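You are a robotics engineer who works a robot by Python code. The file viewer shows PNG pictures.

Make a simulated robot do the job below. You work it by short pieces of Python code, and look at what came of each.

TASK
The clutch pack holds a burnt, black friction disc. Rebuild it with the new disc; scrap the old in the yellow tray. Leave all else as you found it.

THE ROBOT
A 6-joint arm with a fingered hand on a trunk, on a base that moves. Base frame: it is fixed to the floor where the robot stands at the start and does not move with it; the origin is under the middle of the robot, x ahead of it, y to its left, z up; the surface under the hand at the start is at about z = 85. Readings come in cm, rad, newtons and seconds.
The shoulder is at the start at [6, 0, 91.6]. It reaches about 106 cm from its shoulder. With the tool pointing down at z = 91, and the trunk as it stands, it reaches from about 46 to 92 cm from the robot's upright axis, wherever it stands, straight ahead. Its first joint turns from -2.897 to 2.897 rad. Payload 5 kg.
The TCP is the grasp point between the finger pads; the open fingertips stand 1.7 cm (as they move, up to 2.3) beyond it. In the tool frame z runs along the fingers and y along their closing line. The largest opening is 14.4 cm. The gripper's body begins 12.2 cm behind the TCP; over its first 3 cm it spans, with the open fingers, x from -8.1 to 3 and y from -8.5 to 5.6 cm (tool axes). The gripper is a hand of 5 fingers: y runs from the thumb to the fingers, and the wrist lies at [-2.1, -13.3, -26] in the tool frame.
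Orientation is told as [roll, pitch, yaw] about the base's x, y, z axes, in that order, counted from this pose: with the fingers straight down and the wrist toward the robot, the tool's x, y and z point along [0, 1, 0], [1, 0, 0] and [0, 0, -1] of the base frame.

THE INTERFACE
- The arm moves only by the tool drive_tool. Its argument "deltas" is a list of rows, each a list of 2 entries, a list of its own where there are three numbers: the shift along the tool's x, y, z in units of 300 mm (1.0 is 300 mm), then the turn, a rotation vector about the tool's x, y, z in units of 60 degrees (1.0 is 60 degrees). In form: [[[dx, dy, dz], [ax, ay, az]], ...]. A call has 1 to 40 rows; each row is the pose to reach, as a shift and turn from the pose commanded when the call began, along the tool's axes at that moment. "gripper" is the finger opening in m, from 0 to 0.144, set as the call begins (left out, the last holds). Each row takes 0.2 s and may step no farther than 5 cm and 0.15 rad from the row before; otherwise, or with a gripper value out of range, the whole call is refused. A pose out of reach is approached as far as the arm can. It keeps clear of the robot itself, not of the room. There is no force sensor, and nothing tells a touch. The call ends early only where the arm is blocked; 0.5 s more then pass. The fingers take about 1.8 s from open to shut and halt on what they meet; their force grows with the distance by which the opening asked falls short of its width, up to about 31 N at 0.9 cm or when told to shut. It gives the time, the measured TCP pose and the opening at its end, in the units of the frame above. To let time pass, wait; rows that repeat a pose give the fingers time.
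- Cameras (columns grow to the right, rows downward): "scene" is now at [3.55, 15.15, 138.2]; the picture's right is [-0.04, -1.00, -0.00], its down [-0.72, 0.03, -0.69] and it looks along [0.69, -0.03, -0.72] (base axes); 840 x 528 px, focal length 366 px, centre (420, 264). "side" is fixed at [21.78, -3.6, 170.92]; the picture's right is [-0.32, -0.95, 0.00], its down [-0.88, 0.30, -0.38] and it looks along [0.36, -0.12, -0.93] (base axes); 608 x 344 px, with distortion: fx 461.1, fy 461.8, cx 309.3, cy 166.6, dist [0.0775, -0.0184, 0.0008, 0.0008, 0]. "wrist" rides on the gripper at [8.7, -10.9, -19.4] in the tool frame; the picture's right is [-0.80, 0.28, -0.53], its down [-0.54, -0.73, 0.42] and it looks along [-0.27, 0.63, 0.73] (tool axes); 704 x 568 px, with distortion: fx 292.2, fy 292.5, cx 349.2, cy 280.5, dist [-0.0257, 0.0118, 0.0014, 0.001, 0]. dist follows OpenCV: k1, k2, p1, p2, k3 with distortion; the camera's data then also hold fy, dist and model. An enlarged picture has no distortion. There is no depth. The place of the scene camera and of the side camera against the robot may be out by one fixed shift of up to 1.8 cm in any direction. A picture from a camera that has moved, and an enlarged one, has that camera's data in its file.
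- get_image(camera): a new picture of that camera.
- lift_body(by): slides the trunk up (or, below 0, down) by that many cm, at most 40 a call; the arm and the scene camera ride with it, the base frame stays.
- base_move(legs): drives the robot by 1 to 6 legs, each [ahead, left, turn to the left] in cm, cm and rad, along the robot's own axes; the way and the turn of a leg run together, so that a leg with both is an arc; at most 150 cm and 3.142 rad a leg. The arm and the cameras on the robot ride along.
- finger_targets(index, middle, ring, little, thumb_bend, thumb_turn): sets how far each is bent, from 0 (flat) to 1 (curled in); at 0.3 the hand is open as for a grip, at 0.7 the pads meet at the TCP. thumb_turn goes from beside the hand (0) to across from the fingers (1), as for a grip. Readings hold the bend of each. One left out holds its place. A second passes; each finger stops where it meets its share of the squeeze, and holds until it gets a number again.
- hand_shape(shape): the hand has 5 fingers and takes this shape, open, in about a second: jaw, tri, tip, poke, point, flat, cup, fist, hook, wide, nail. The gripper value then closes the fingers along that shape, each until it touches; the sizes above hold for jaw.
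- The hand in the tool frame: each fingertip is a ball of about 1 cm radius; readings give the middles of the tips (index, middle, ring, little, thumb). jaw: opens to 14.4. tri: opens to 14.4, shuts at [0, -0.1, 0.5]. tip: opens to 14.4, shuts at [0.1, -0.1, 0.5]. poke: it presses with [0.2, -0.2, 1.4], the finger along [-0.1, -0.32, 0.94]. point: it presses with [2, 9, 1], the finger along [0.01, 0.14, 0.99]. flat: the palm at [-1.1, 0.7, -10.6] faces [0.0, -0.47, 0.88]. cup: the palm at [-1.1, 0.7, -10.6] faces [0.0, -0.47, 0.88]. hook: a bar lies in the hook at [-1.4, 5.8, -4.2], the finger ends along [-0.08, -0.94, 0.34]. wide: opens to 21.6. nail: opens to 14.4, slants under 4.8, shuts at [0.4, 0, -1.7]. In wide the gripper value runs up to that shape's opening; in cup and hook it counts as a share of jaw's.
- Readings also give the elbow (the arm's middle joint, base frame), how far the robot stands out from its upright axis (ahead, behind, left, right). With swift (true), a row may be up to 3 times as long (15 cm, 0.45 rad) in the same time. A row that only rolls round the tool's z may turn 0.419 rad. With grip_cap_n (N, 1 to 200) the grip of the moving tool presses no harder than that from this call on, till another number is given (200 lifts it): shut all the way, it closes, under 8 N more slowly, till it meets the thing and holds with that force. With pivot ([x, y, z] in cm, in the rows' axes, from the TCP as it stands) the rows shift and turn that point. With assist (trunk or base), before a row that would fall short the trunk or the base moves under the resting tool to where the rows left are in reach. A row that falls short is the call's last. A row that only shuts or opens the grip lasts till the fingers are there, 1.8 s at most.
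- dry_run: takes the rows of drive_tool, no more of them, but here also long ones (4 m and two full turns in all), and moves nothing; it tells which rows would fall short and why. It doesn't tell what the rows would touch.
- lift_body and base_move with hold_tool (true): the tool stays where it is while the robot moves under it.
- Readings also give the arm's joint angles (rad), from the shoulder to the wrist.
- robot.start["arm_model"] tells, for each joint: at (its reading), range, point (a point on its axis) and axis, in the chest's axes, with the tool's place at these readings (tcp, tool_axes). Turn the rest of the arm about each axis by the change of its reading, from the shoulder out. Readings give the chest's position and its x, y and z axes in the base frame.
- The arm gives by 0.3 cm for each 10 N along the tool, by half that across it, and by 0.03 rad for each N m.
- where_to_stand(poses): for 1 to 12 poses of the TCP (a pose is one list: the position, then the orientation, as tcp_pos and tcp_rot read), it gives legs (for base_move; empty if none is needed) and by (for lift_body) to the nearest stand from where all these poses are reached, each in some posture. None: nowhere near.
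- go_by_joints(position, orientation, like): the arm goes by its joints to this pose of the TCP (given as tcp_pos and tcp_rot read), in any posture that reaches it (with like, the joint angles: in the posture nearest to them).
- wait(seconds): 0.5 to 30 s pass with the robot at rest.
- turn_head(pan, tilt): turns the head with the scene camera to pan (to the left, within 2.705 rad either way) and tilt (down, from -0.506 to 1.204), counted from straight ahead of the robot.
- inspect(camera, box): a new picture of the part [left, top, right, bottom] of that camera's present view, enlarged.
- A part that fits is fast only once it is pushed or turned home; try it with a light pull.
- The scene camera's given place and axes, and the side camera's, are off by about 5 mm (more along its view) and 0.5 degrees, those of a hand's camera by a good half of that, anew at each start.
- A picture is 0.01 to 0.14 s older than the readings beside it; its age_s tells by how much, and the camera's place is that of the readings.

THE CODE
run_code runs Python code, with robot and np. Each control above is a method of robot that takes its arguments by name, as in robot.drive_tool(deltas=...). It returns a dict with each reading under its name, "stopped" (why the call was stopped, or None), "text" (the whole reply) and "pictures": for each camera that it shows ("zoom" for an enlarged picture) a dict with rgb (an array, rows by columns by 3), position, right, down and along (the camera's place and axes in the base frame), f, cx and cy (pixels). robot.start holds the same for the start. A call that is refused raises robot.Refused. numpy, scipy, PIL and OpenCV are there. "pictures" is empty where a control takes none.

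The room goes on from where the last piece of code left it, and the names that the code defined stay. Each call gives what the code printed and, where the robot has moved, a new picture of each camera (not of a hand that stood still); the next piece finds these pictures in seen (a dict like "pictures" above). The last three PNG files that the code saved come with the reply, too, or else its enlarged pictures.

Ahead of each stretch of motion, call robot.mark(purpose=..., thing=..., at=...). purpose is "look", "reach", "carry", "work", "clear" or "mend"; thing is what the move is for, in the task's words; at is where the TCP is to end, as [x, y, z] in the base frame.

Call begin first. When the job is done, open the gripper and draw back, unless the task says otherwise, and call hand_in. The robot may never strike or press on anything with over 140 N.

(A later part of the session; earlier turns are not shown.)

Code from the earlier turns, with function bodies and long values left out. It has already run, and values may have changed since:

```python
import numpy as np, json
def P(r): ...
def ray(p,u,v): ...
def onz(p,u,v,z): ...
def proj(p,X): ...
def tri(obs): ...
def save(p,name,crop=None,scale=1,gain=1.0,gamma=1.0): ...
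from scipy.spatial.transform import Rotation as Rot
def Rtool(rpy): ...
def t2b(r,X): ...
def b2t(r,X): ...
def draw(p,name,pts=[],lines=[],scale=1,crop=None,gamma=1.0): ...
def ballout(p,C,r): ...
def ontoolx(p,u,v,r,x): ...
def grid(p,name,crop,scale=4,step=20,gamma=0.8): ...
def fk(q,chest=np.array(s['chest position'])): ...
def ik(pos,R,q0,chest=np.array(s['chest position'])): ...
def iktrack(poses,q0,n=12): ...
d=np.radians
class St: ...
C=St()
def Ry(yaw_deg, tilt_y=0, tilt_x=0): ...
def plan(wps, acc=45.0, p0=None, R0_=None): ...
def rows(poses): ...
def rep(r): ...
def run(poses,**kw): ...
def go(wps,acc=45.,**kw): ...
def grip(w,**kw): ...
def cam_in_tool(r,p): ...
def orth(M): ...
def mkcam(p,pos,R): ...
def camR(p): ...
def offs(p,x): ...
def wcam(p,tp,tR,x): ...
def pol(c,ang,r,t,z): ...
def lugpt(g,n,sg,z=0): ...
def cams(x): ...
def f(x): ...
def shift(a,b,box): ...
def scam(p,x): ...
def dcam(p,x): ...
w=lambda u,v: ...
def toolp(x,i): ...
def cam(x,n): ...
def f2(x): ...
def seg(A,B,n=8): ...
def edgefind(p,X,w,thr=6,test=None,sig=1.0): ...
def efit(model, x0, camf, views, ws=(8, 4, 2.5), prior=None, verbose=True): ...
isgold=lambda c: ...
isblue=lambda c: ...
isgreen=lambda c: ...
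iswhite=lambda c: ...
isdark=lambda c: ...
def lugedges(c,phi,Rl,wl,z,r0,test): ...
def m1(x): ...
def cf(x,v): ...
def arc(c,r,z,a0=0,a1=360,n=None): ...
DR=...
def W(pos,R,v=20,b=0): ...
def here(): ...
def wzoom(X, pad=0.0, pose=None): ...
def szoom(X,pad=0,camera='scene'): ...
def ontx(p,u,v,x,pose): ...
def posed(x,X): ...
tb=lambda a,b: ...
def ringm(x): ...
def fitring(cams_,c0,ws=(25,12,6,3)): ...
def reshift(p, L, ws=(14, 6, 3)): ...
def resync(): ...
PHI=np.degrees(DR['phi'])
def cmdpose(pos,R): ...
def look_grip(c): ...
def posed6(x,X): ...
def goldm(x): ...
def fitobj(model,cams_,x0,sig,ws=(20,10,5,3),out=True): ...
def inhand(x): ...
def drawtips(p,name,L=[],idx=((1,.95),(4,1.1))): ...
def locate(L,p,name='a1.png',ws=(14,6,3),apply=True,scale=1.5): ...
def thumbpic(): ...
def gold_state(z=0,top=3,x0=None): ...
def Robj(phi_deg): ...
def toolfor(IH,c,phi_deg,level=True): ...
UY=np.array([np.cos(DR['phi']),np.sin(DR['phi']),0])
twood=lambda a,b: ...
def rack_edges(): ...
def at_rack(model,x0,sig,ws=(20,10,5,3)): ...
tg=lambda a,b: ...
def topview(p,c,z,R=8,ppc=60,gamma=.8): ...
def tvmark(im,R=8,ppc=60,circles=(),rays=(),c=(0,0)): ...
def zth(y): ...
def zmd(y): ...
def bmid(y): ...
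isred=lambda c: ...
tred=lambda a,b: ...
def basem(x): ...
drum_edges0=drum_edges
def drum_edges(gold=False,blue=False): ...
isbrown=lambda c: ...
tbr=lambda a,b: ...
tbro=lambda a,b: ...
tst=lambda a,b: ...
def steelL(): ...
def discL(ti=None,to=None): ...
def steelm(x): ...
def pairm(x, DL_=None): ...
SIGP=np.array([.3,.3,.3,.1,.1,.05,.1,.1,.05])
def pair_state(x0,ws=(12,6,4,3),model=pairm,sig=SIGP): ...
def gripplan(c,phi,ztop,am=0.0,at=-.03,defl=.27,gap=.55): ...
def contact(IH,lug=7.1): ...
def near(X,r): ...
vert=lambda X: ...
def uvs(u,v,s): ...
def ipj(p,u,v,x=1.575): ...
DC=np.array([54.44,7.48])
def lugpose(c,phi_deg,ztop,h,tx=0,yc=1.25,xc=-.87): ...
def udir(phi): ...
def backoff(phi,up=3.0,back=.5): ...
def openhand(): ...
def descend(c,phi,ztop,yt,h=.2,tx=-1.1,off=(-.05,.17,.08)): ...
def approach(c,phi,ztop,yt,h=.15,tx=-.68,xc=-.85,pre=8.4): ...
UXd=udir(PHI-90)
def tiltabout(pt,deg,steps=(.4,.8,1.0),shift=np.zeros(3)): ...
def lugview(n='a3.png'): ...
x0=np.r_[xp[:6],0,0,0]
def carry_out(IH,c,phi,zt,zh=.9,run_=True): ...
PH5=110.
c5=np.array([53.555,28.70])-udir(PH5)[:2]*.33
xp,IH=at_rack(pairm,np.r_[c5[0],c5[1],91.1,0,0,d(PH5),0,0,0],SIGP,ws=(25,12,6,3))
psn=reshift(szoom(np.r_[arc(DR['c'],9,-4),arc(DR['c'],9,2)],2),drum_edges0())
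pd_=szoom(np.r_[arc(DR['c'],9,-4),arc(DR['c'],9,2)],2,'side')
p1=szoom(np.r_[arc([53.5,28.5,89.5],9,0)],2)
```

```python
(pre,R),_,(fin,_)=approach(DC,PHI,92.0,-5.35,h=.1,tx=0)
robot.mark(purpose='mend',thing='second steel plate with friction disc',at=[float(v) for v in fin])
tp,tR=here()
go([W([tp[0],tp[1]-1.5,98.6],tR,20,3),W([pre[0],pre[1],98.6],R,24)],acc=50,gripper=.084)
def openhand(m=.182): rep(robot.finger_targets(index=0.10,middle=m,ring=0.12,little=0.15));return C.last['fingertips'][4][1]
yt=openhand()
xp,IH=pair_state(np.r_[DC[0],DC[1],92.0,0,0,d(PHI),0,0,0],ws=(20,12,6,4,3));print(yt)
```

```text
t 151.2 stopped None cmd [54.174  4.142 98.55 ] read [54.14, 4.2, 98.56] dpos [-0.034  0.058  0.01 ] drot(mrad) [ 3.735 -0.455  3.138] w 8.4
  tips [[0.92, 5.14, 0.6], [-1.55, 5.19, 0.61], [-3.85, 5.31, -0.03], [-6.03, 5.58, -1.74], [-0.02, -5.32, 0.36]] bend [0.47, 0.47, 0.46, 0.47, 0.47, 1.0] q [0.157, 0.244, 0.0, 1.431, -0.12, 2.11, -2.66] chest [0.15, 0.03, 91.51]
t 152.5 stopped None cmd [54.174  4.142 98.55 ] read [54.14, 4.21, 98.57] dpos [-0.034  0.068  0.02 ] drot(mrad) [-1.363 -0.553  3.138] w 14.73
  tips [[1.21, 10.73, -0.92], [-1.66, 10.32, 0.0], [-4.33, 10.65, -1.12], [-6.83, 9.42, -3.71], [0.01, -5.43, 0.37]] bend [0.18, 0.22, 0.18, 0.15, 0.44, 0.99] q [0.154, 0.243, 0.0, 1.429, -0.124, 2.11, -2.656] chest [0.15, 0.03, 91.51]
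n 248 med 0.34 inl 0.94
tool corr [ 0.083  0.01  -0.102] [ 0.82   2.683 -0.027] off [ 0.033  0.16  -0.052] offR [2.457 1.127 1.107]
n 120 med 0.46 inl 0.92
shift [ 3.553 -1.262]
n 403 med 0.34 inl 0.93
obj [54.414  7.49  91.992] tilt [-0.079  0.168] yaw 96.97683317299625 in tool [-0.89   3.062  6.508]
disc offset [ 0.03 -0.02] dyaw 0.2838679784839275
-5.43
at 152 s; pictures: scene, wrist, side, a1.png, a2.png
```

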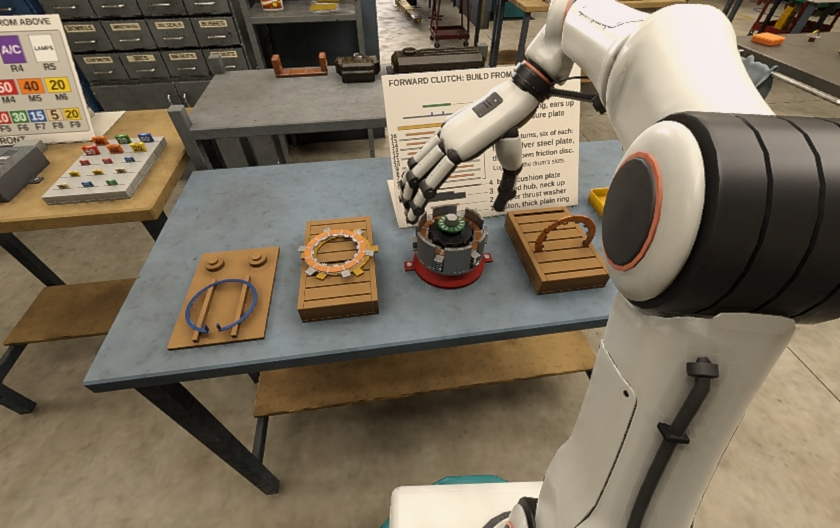

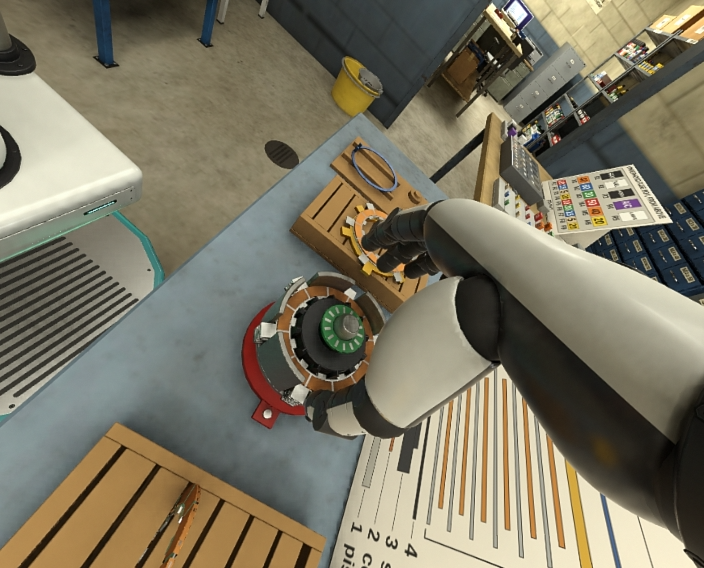

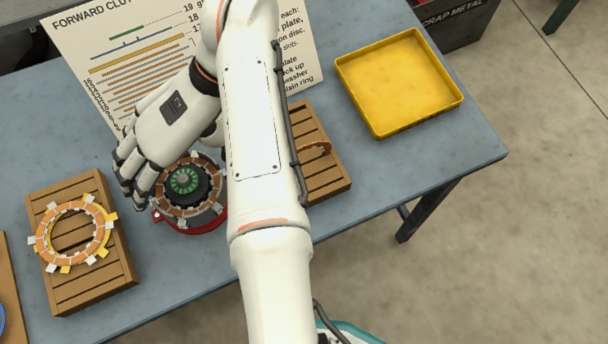

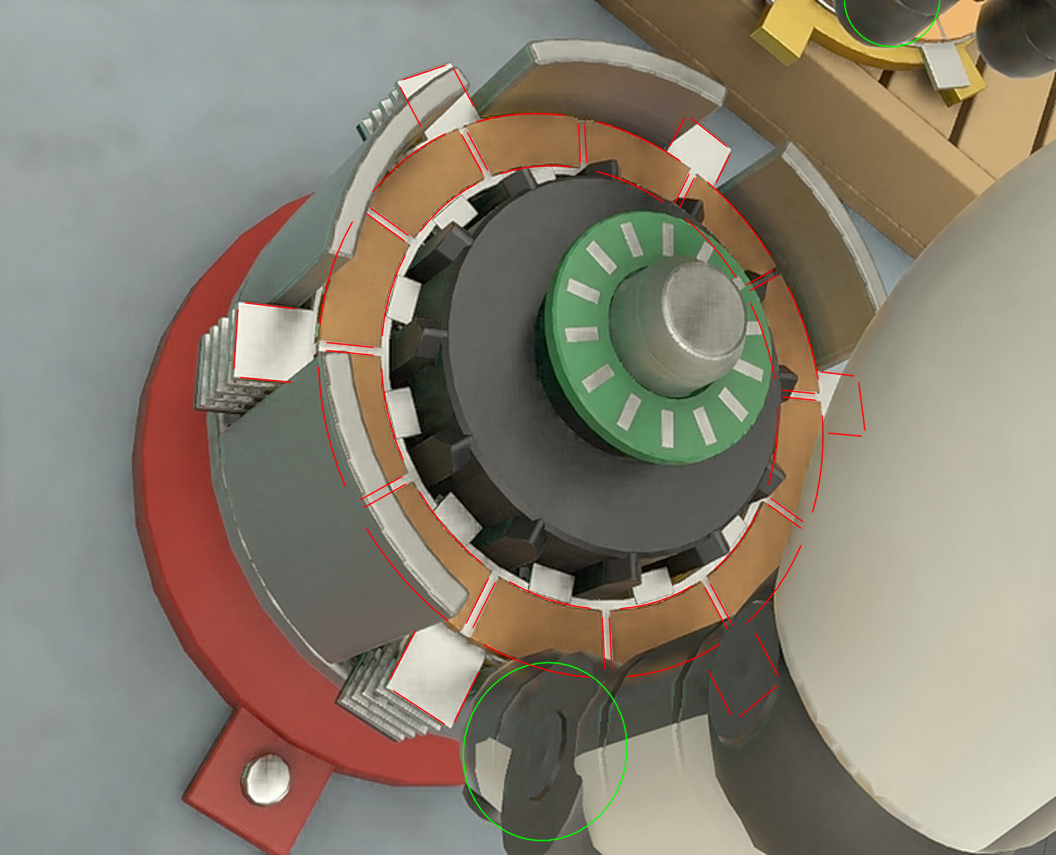

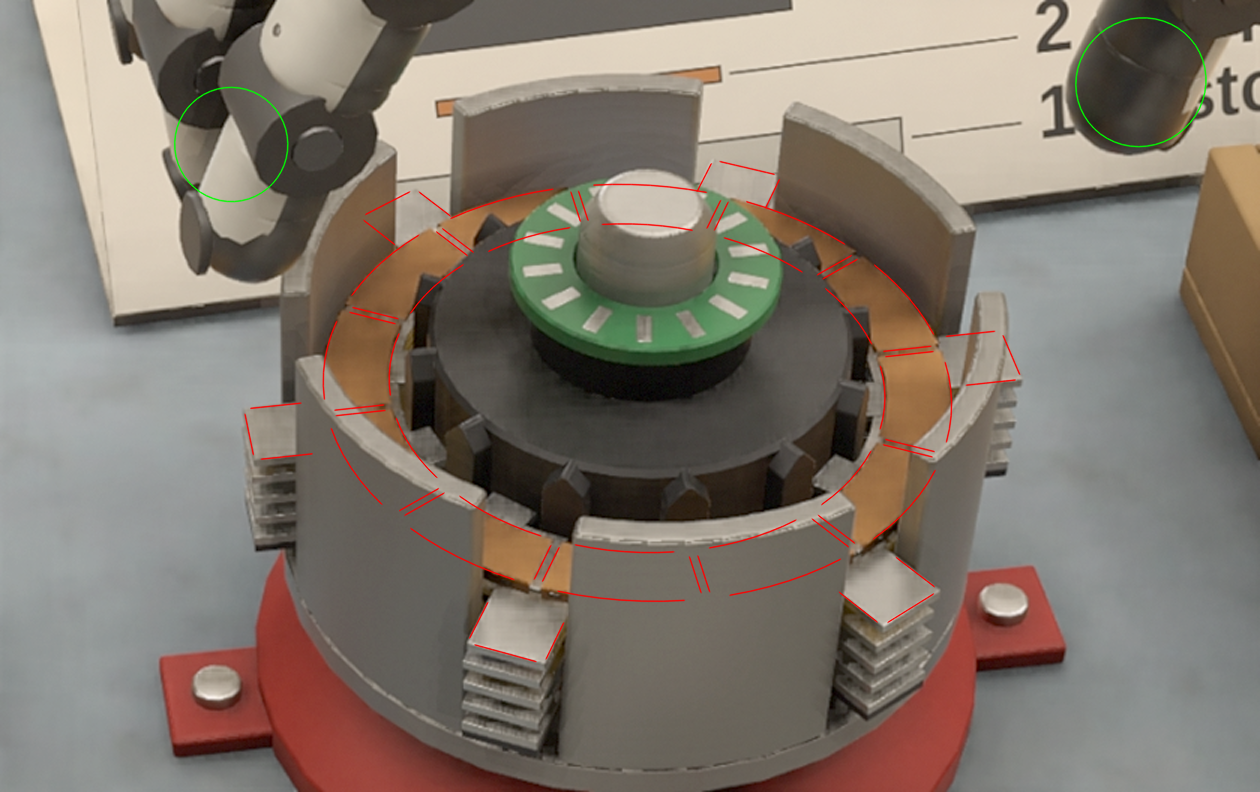

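```python
fin=descend(DC,PHI,91.99,-5.4,h=.01,tx=-.15,off=(.06,.13,.02))
xp,IH=pair_state(np.r_[xp[:6],0,0,0]);contact(IH)
def depths(zt):
    tp,tR=here();print('thumb z %.2f mid z %.2f'%((tp+tR@[0,-5.5,.40])[2]-zt,(tp+tR@[-1.6,10.1,.29])[2]-zt))
depths(91.99)
```

```text
t 154.1 stopped None cmd [54.025  4.46  91.98 ] read [53.97, 4.52, 92.13] dpos [-0.055  0.06   0.15 ] drot(mrad) [-5.408  1.493 -2.893] w 16.2
  tips [[1.42, 12.05, -1.81], [-1.61, 11.14, -0.12], [-4.27, 11.7, -1.57], [-6.82, 9.58, -3.81], [0.01, -5.43, 0.37]] bend [0.1, 0.18, 0.12, 0.15, 0.14, 1.0] q [0.15, 0.253, 0.0, 1.574, -0.023, 1.913, -2.627] chest [0.15, 0.03, 91.51]
n 130 med 0.24 inl 0.94
tool corr [-0.079  0.013 -0.102] [-0.508 -0.554 -0.005] off [-0.019  0.143 -0.082] offR [-2.912 -0.053 -4.899]
n 33 med 0.66 inl 0.91
shift [ 4.07  -1.697]
n 242 med 0.48 inl 0.9
obj [54.392  7.443 91.98 ] tilt [-0.544  0.109] yaw 96.46276870293399 in tool [-0.96  2.7  -0.09]
disc offset [0.016 0.032] dyaw 0.7629323008852141
mid from lug end 1.36 lateral 0.14 above top 0.08
thumb from lug end 1.08 lateral 0.21 above top -0.51
thumb z -0.48 mid z -0.41
at 154 s; pictures: scene, wrist, side, a1.png, a2.png
```

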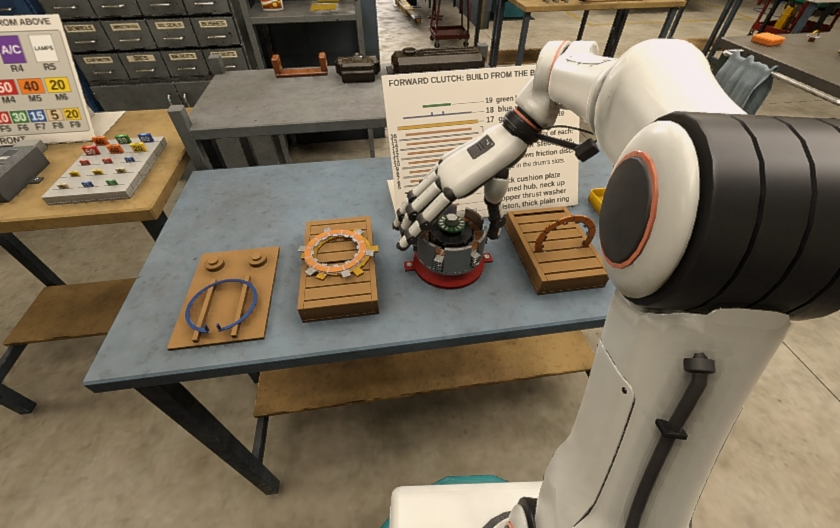

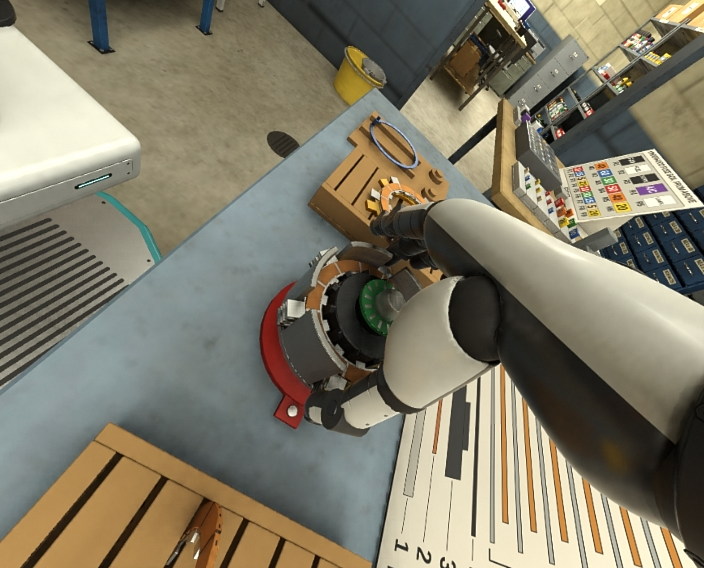

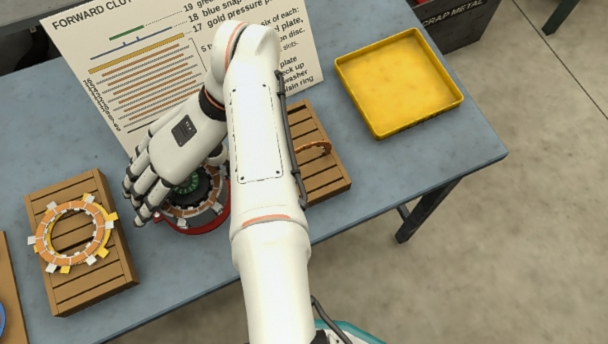

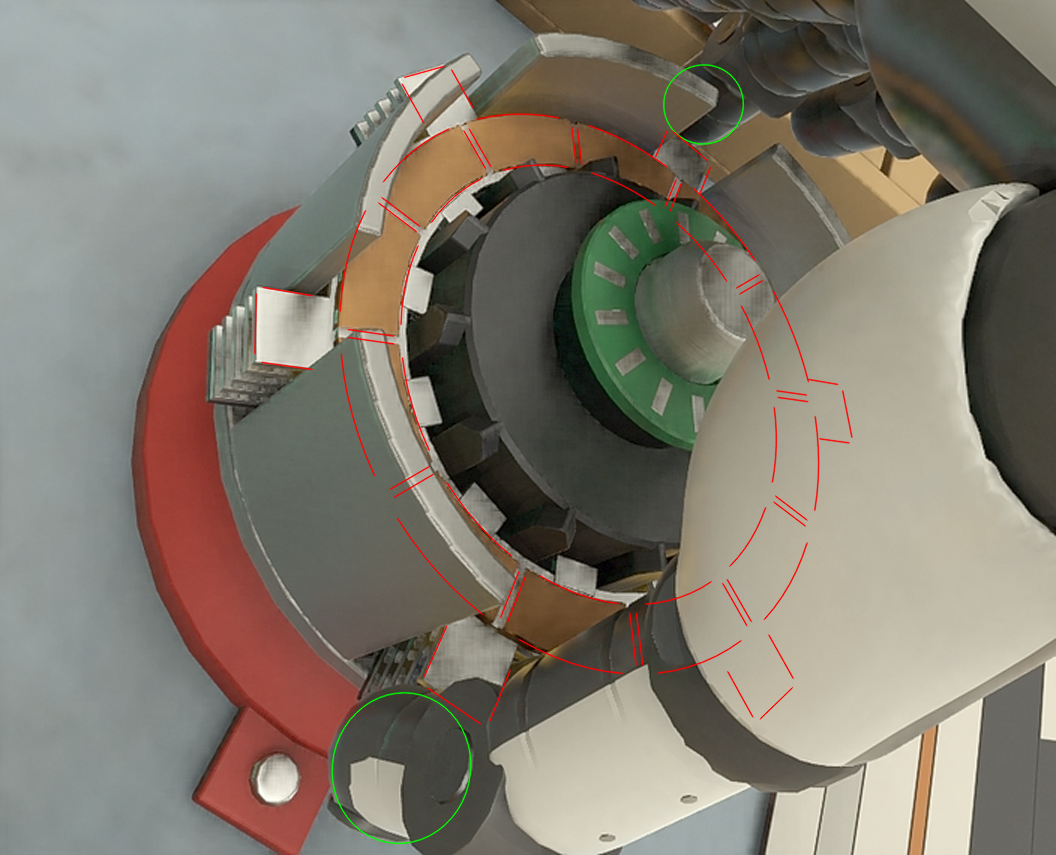

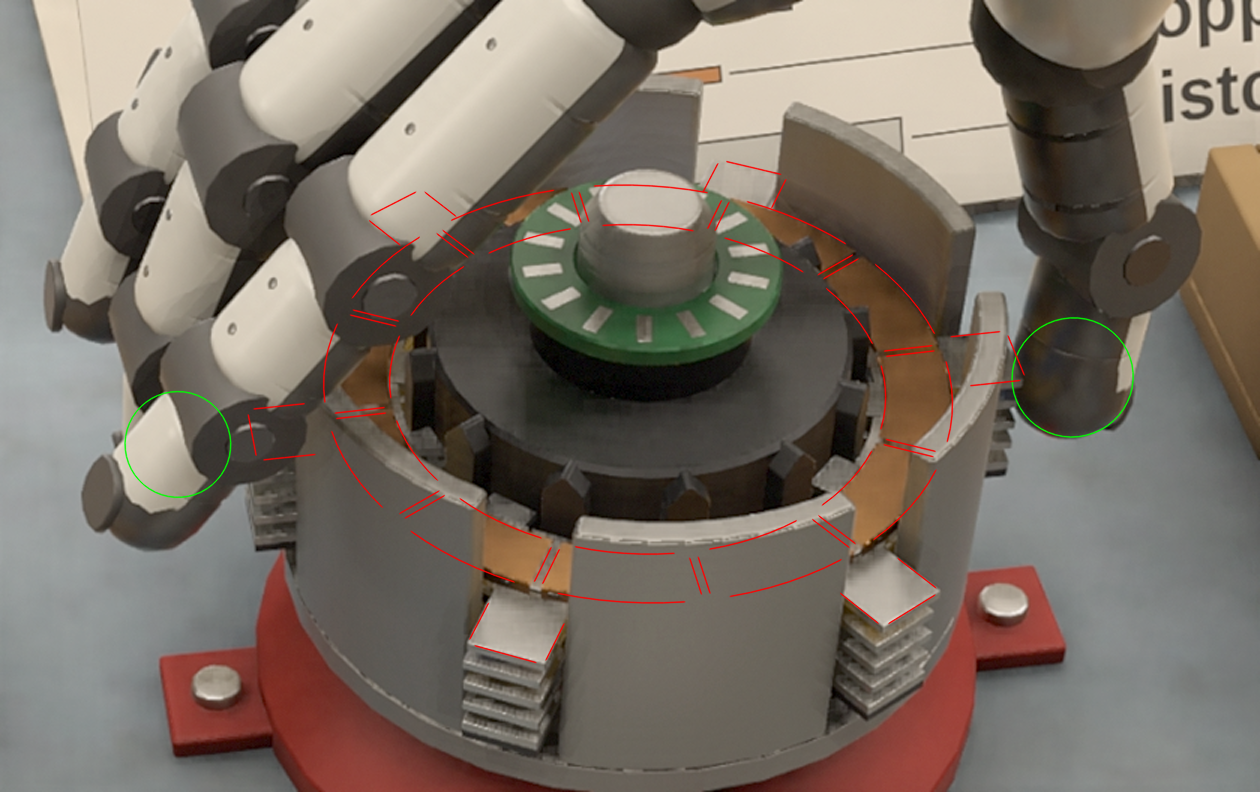

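```python
rep(robot.finger_targets(middle=0.315))
pt=np.array([0,-5.9,.43]);piv=C.p+C.R@pt;dv=UY*.93+UXd*.05;ps=[]
for s,a in [(.4,-.5),(.8,-1.0),(1,-1.3),(1,-1.7),(1,-2.4),(1,-3.2),(1,-4.0)]:
    Rn=C.R@Rot.from_rotvec([d(a),0,0]).as_matrix();ps.append((piv+dv*s-Rn@pt,Rn))
run(ps)
xp,IH=pair_state(np.r_[xp[:2],92.2,d(1.5),0,xp[5],0,0,0],ws=(20,10,6,4,3));contact(IH);lugview()
```

```text
t 155.3 stopped None cmd [54.025  4.46  91.98 ] read [53.74, 4.9, 92.3] dpos [-0.285  0.44   0.32 ] drot(mrad) [2.412 3.161 0.117] w 16.4
  tips [[1.42, 12.05, -1.81], [-1.6, 9.66, 0.5], [-4.27, 11.7, -1.57], [-6.82, 9.58, -3.81], [0.1, -5.58, 0.43]] bend [0.1, 0.24, 0.12, 0.15, 0.13, 1.0] q [0.148, 0.253, 0.0, 1.576, -0.016, 1.916, -2.628] chest [0.22, 0.18, 91.52]
t 157.2 stopped None cmd [53.976  5.346 92.391] read [53.87, 5.41, 92.5] dpos [-0.106  0.064  0.109] drot(mrad) [0.08  0.616 0.114] w 16.72
  tips [[1.42, 12.05, -1.81], [-1.54, 8.95, 0.68], [-4.27, 11.7, -1.57], [-6.82, 9.58, -3.81], [0.01, -5.95, 0.36]] bend [0.1, 0.27, 0.12, 0.15, 0.11, 1.0] q [0.168, 0.267, 0.0, 1.571, 0.016, 1.96, -2.67] chest [0.22, 0.15, 91.52]
n 129 med 0.23 inl 0.91
tool corr [-0.087 -0.002  0.064] [0.791 0.42  0.001] off [-0.106  0.141 -0.018] offR [ 3.871  0.037 -1.885]
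n 29 med 0.41 inl 0.9
shift [ 6.18  -1.586]
n 338 med 0.39 inl 0.92
obj [54.421  7.393 92.692] tilt [5.608 1.314] yaw 96.61678272791325 in tool [-0.936  1.768 -0.188]
disc offset [0.02  0.057] dyaw 0.10592295561938474
mid from lug end 0.08 lateral 0.07 above top -1.06
thumb from lug end 0.68 lateral 0.22 above top -0.34
at 157 s; pictures: scene, wrist, side, a1.png, a2.png, a3.png
```

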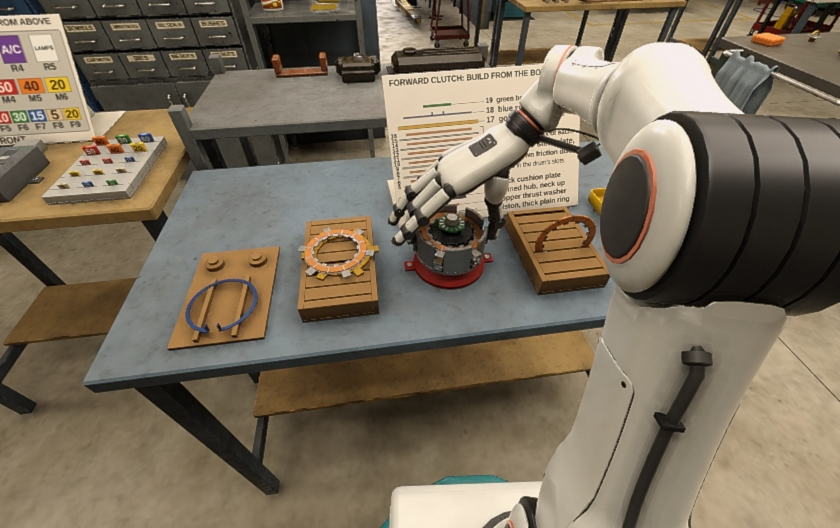

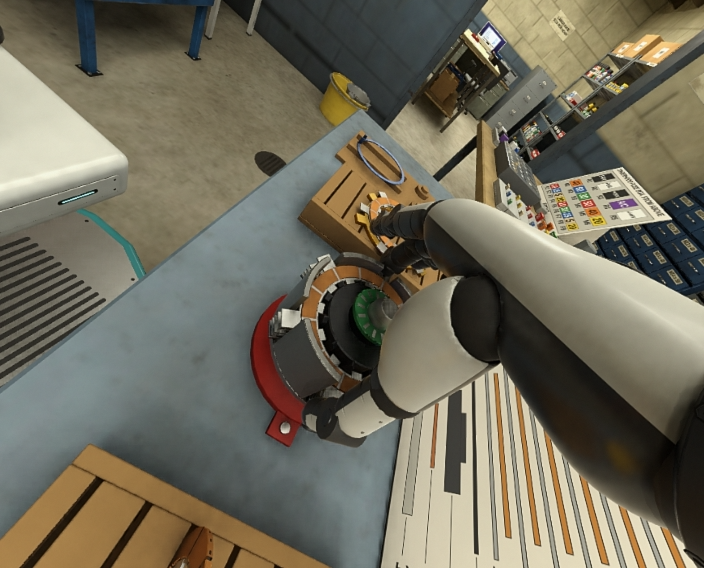

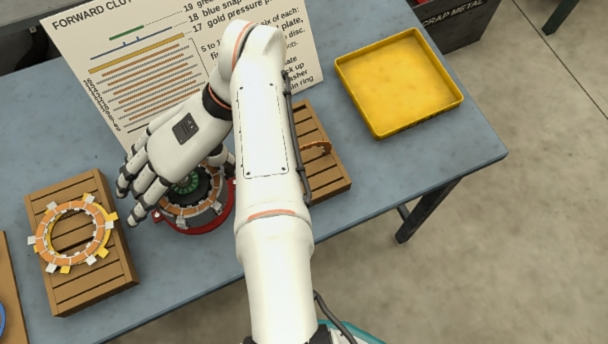

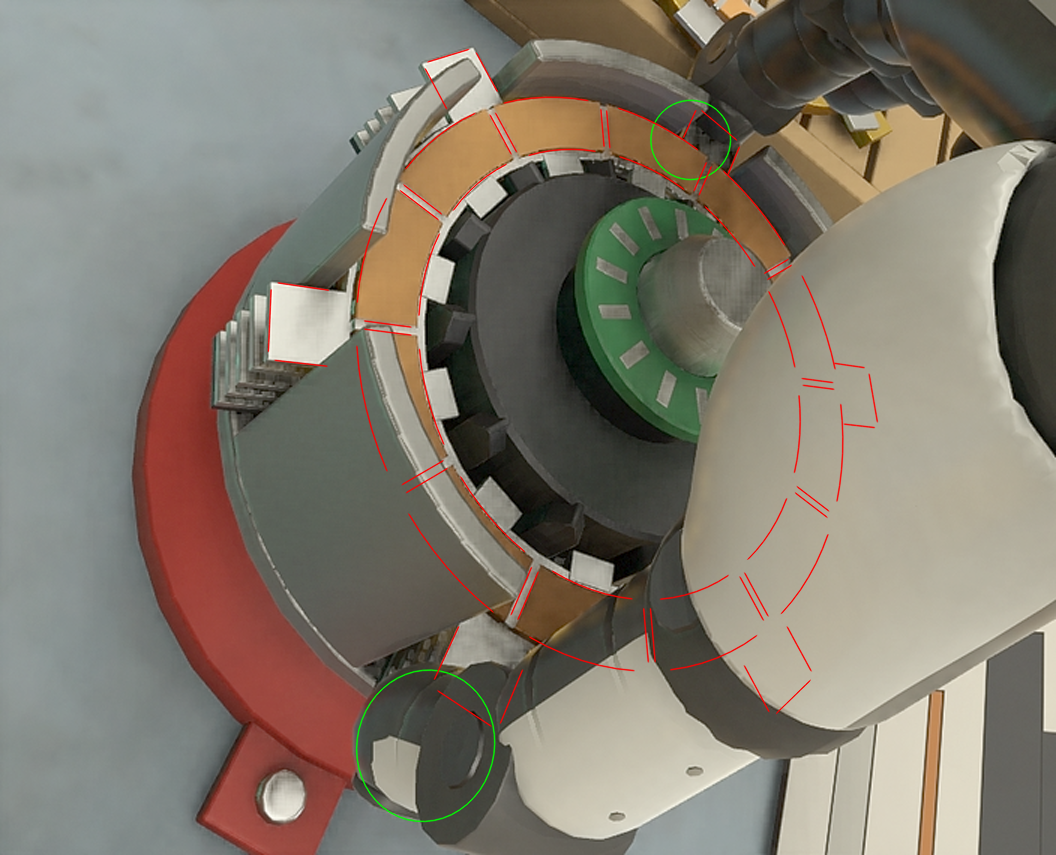

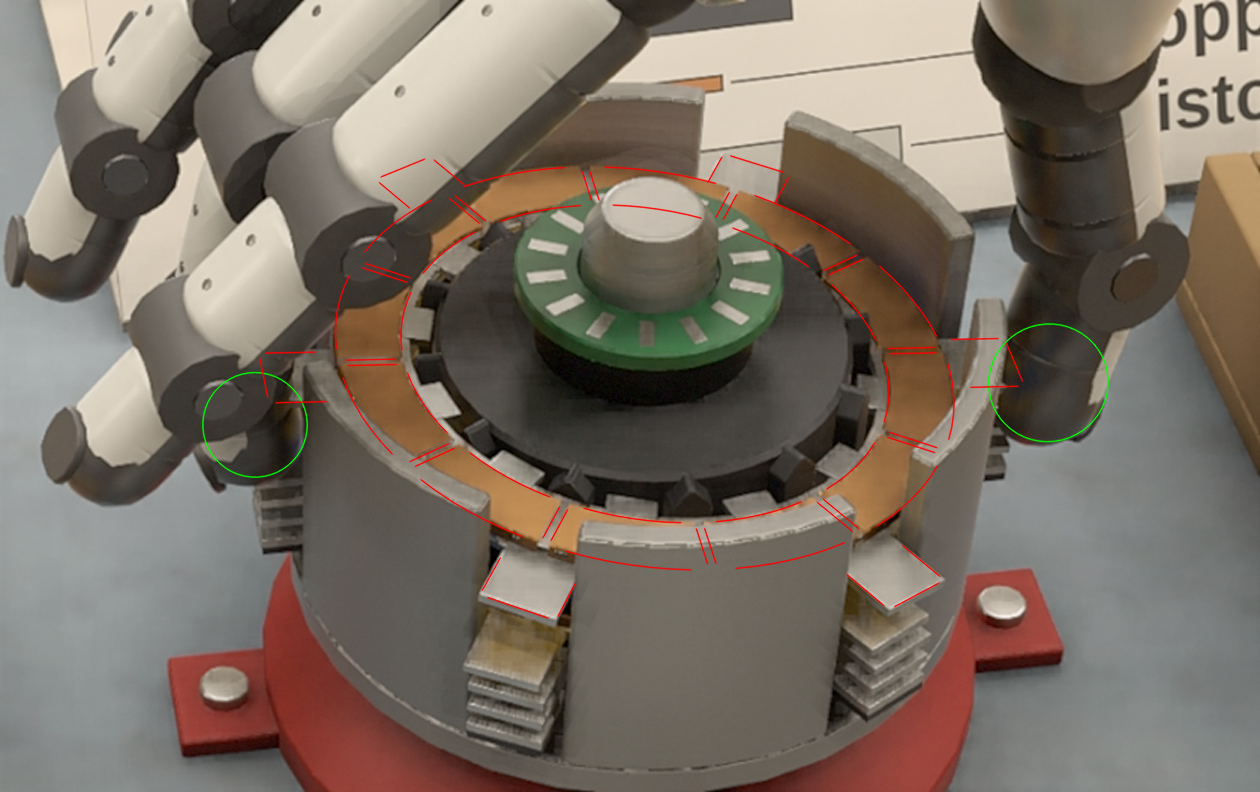

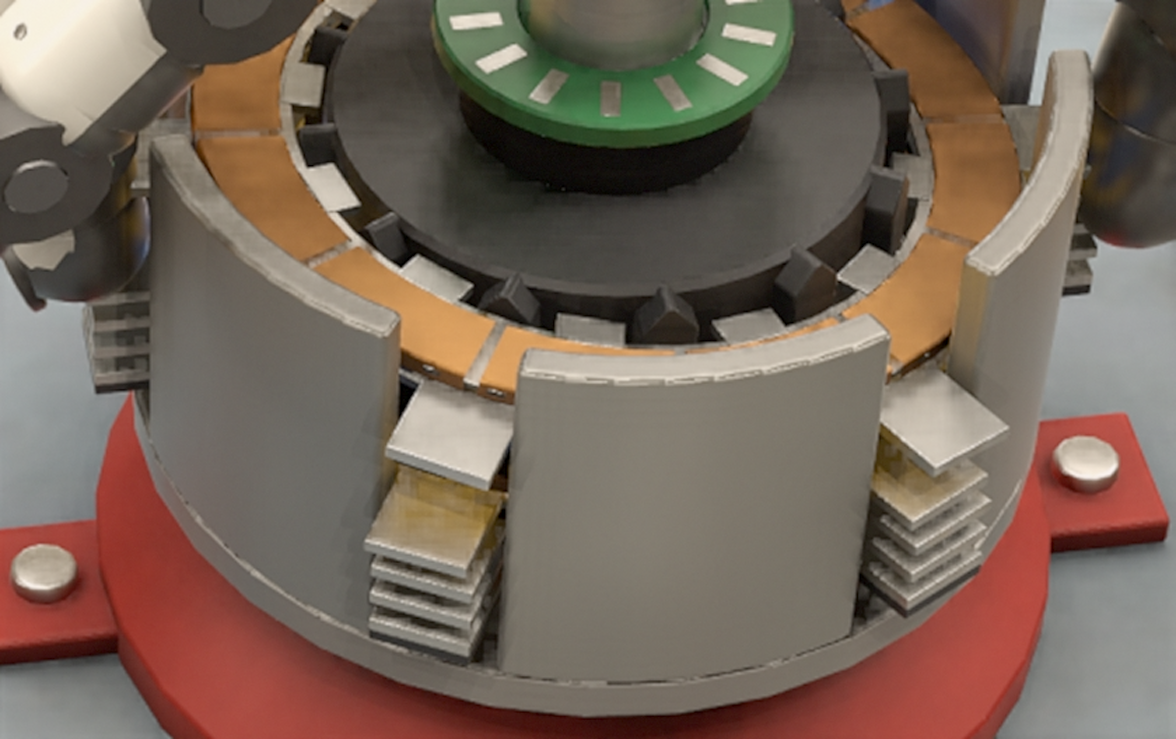

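```python
def toolfor2(IH,c,phi,tilt_u=0.,keep_pivot=None):
    # plate centre c, yaw phi, tilt_u: middle side up (deg); keep_pivot: tilt about the grip line (deg)
    Ro=Robj(phi)@Rot.from_rotvec([0,-d(tilt_u),0]).as_matrix()@Rot.from_rotvec([d(keep_pivot or 0),0,0]).as_matrix()
    R=Ro@IH[1].T;return np.array(c,float)-R@IH[0],R
def tilts(x):
    u=udir(np.degrees(x[5]));v=np.array([x[3],x[4],0]);return np.degrees(v@np.cross(u,[0,0,1])),np.degrees(v@u)
tu,pv=tilts(xp);print(tu,pv)
robot.mark(purpose='carry',thing='second steel plate with friction disc',at=[float(v) for v in here()[0]+[0,0,6]])
tg_,Rg=toolfor2(IH,[DC[0],DC[1],xp[2]+.42],PHI,tu-2.8,pv);print(here()[0],tg_)
a=(C.p,C.R);b=cmdpose(tg_,Rg)
def lerp(a,b,ss): 
    rv=Rot.from_matrix(b[1]@a[1].T).as_rotvec();return [(a[0]+(b[0]-a[0])*s,Rot.from_rotvec(rv*s).as_matrix()@a[1]) for s in ss]
run(lerp(a,b,(.1,.25,.45,.7,1.0)))
x0=xp.copy();x0[2]+=.4;x0[3]-=d(2.5)
xp,IH=pair_state(x0,ws=(20,10,6,4,3));contact(IH)
```

```text
5.721973929553038 0.659461847174496
[53.869  5.487 92.372] [53.892  5.56  92.882]
t 158.7 stopped None cmd [53.999  5.419 92.9  ] read [53.71, 5.58, 93.03] dpos [-0.289  0.161  0.13 ] drot(mrad) [1.815 0.41  0.967] w 16.79
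  tips [[1.42, 12.05, -1.81], [-1.5, 8.83, 0.7], [-4.27, 11.7, -1.57], [-6.82, 9.58, -3.81], [-0.01, -6.0, 0.28]] bend [0.1, 0.27, 0.12, 0.15, 0.11, 1.0] q [0.143, 0.251, 0.0, 1.564, -0.012, 1.941, -2.627] chest [0.22, 0.13, 91.52]
n 157 med 0.3 inl 0.88
tool corr [-0.018 -0.012  0.032] [ 0.964  3.089 -0.009] off [-0.124  0.129  0.014] offR [ 5.777  2.496 -1.048]
n 42 med 0.39 inl 0.98
shift [ 4.836 -1.498]
n 395 med 0.41 inl 0.9
obj [54.438  7.399 93.089] tilt [ 2.759 -0.002] yaw 96.73325360056688 in tool [-0.938  1.695 -0.133]
disc offset [0.02  0.047] dyaw 0.0672636283197979
mid from lug end 0.04 lateral 0.12 above top -0.98
thumb from lug end 0.66 lateral 0.21 above top -0.25
at 159 s; pictures: scene, wrist, side, a1.png, a2.png
```

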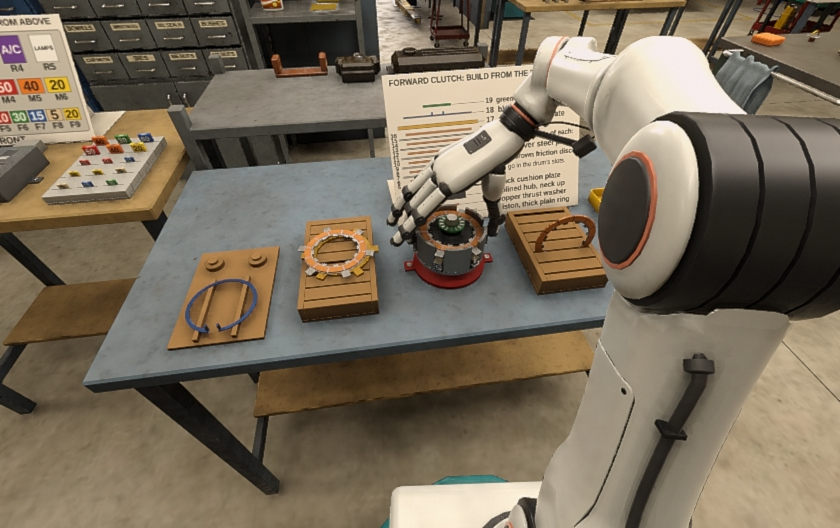

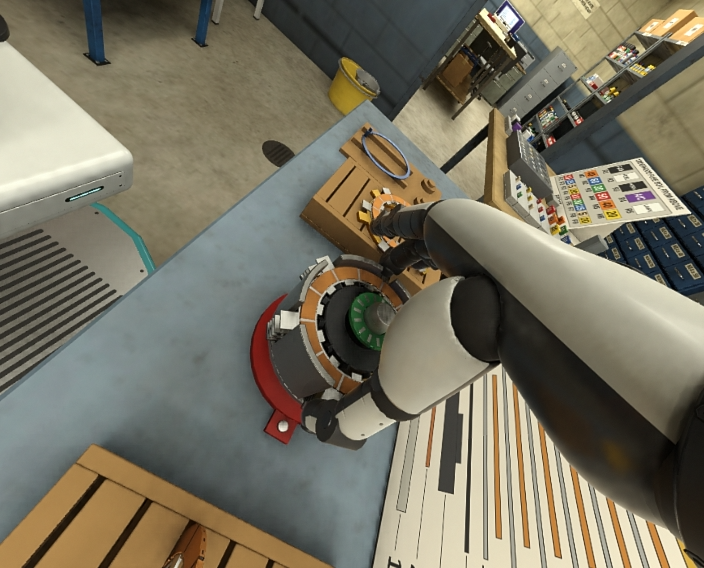

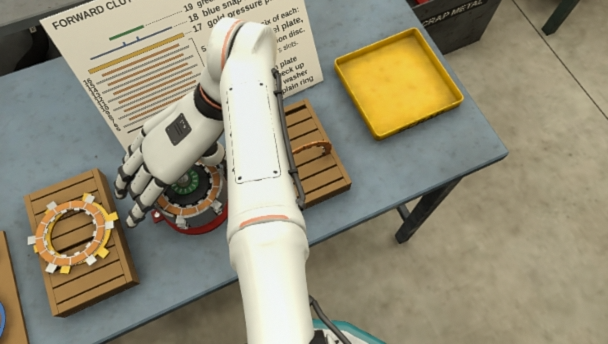

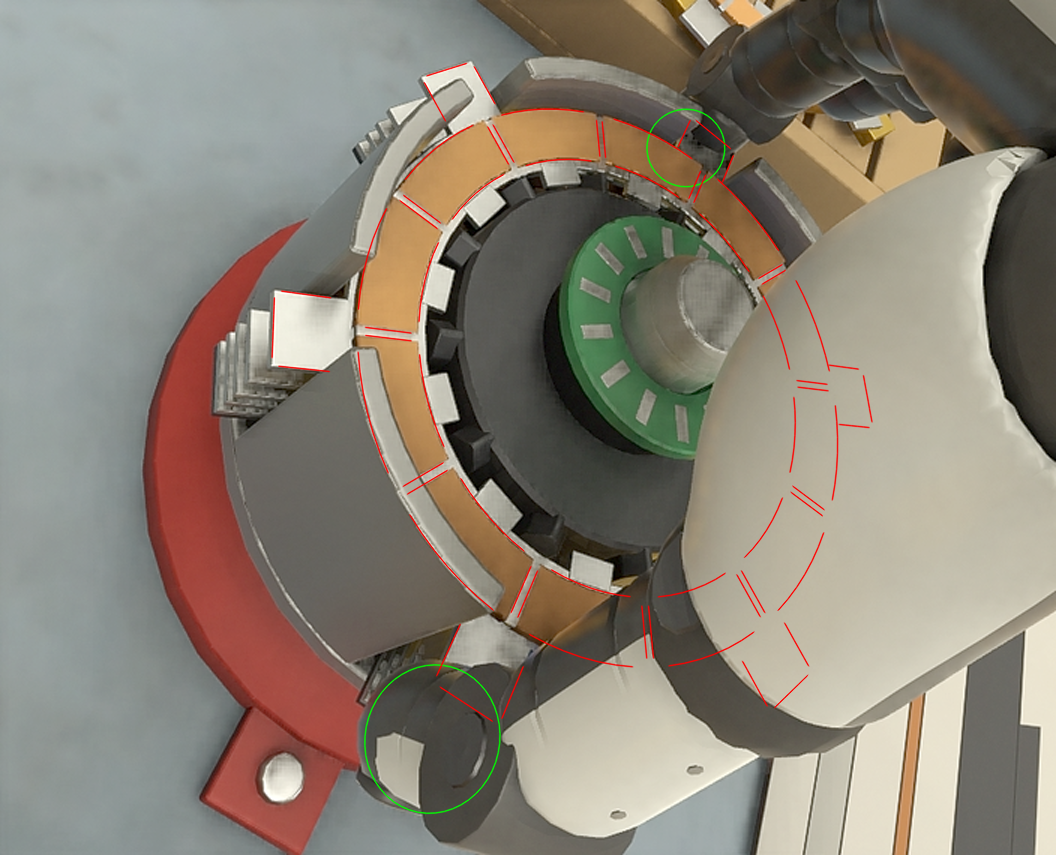

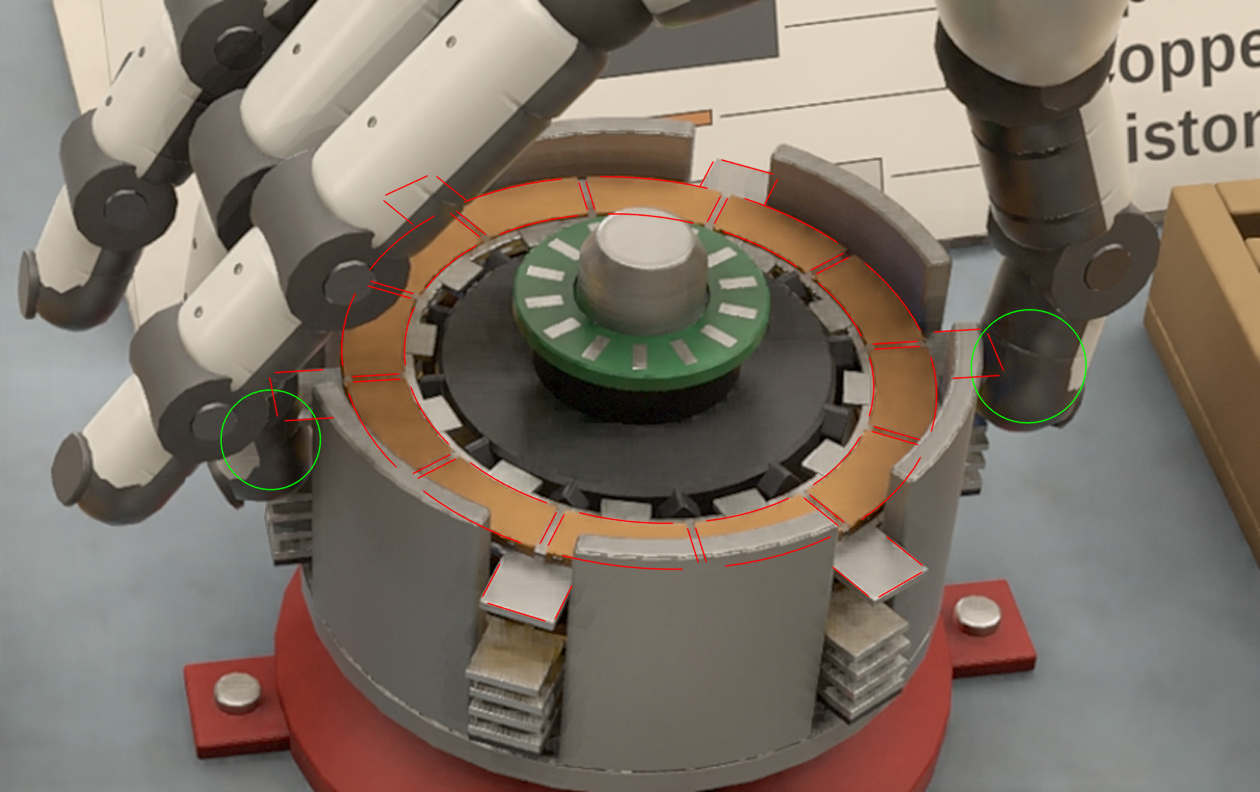

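```python
tu,pv=tilts(xp);print(tu,pv)
a=(C.p,C.R);b=cmdpose(*toolfor2(IH,[DC[0],DC[1],xp[2]+.5],PHI,0.3,pv));c_=cmdpose(*toolfor2(IH,[DC[0],DC[1],95.5],PHI,0.3,pv))
run(lerp(a,b,(.25,.6,1.0))+lerp(b,c_,(.15,.32,.5,.68,.86,1.0)))
xp,IH=pair_state(np.r_[DC[0],DC[1],95.5,0,0,xp[5],0,0,0],ws=(30,15,8,4,3));contact(IH)
```

```text
2.739881553643413 -0.3252335039926293
t 160.8 stopped None cmd [53.999  5.496 95.387] read [53.97, 5.56, 95.4] dpos [-0.029  0.064  0.013] drot(mrad) [1.218 0.309 1.492] w 16.87
  tips [[1.42, 12.05, -1.81], [-1.5, 8.72, 0.87], [-4.27, 11.7, -1.57], [-6.82, 9.58, -3.81], [-0.02, -6.06, 0.3]] bend [0.1, 0.28, 0.12, 0.15, 0.11, 1.0] q [0.124, 0.237, 0.0, 1.51, -0.07, 1.988, -2.597] chest [0.23, 0.13, 91.52]
n 201 med 0.26 inl 0.93
tool corr [ 0.155 -0.095 -0.042] [1.641 2.091 0.017] off [ 0.031  0.034 -0.028] offR [ 5.858  1.398 -0.495]
n 47 med 0.51 inl 0.91
shift [ 3.693 -1.159]
n 125 med 0.91 inl 0.66
obj [55.479  7.468 95.097] tilt [-0.654  2.932] yaw 95.46524735538851 in tool [-1.825  1.597  0.223]
disc offset [-0.753 -0.054] dyaw 1.6725448926417965
mid from lug end -0.07 lateral 1.10 above top -0.77
thumb from lug end 0.71 lateral 0.92 above top -0.04
at 161 s; pictures: scene, wrist, side, a1.png, a2.png
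```

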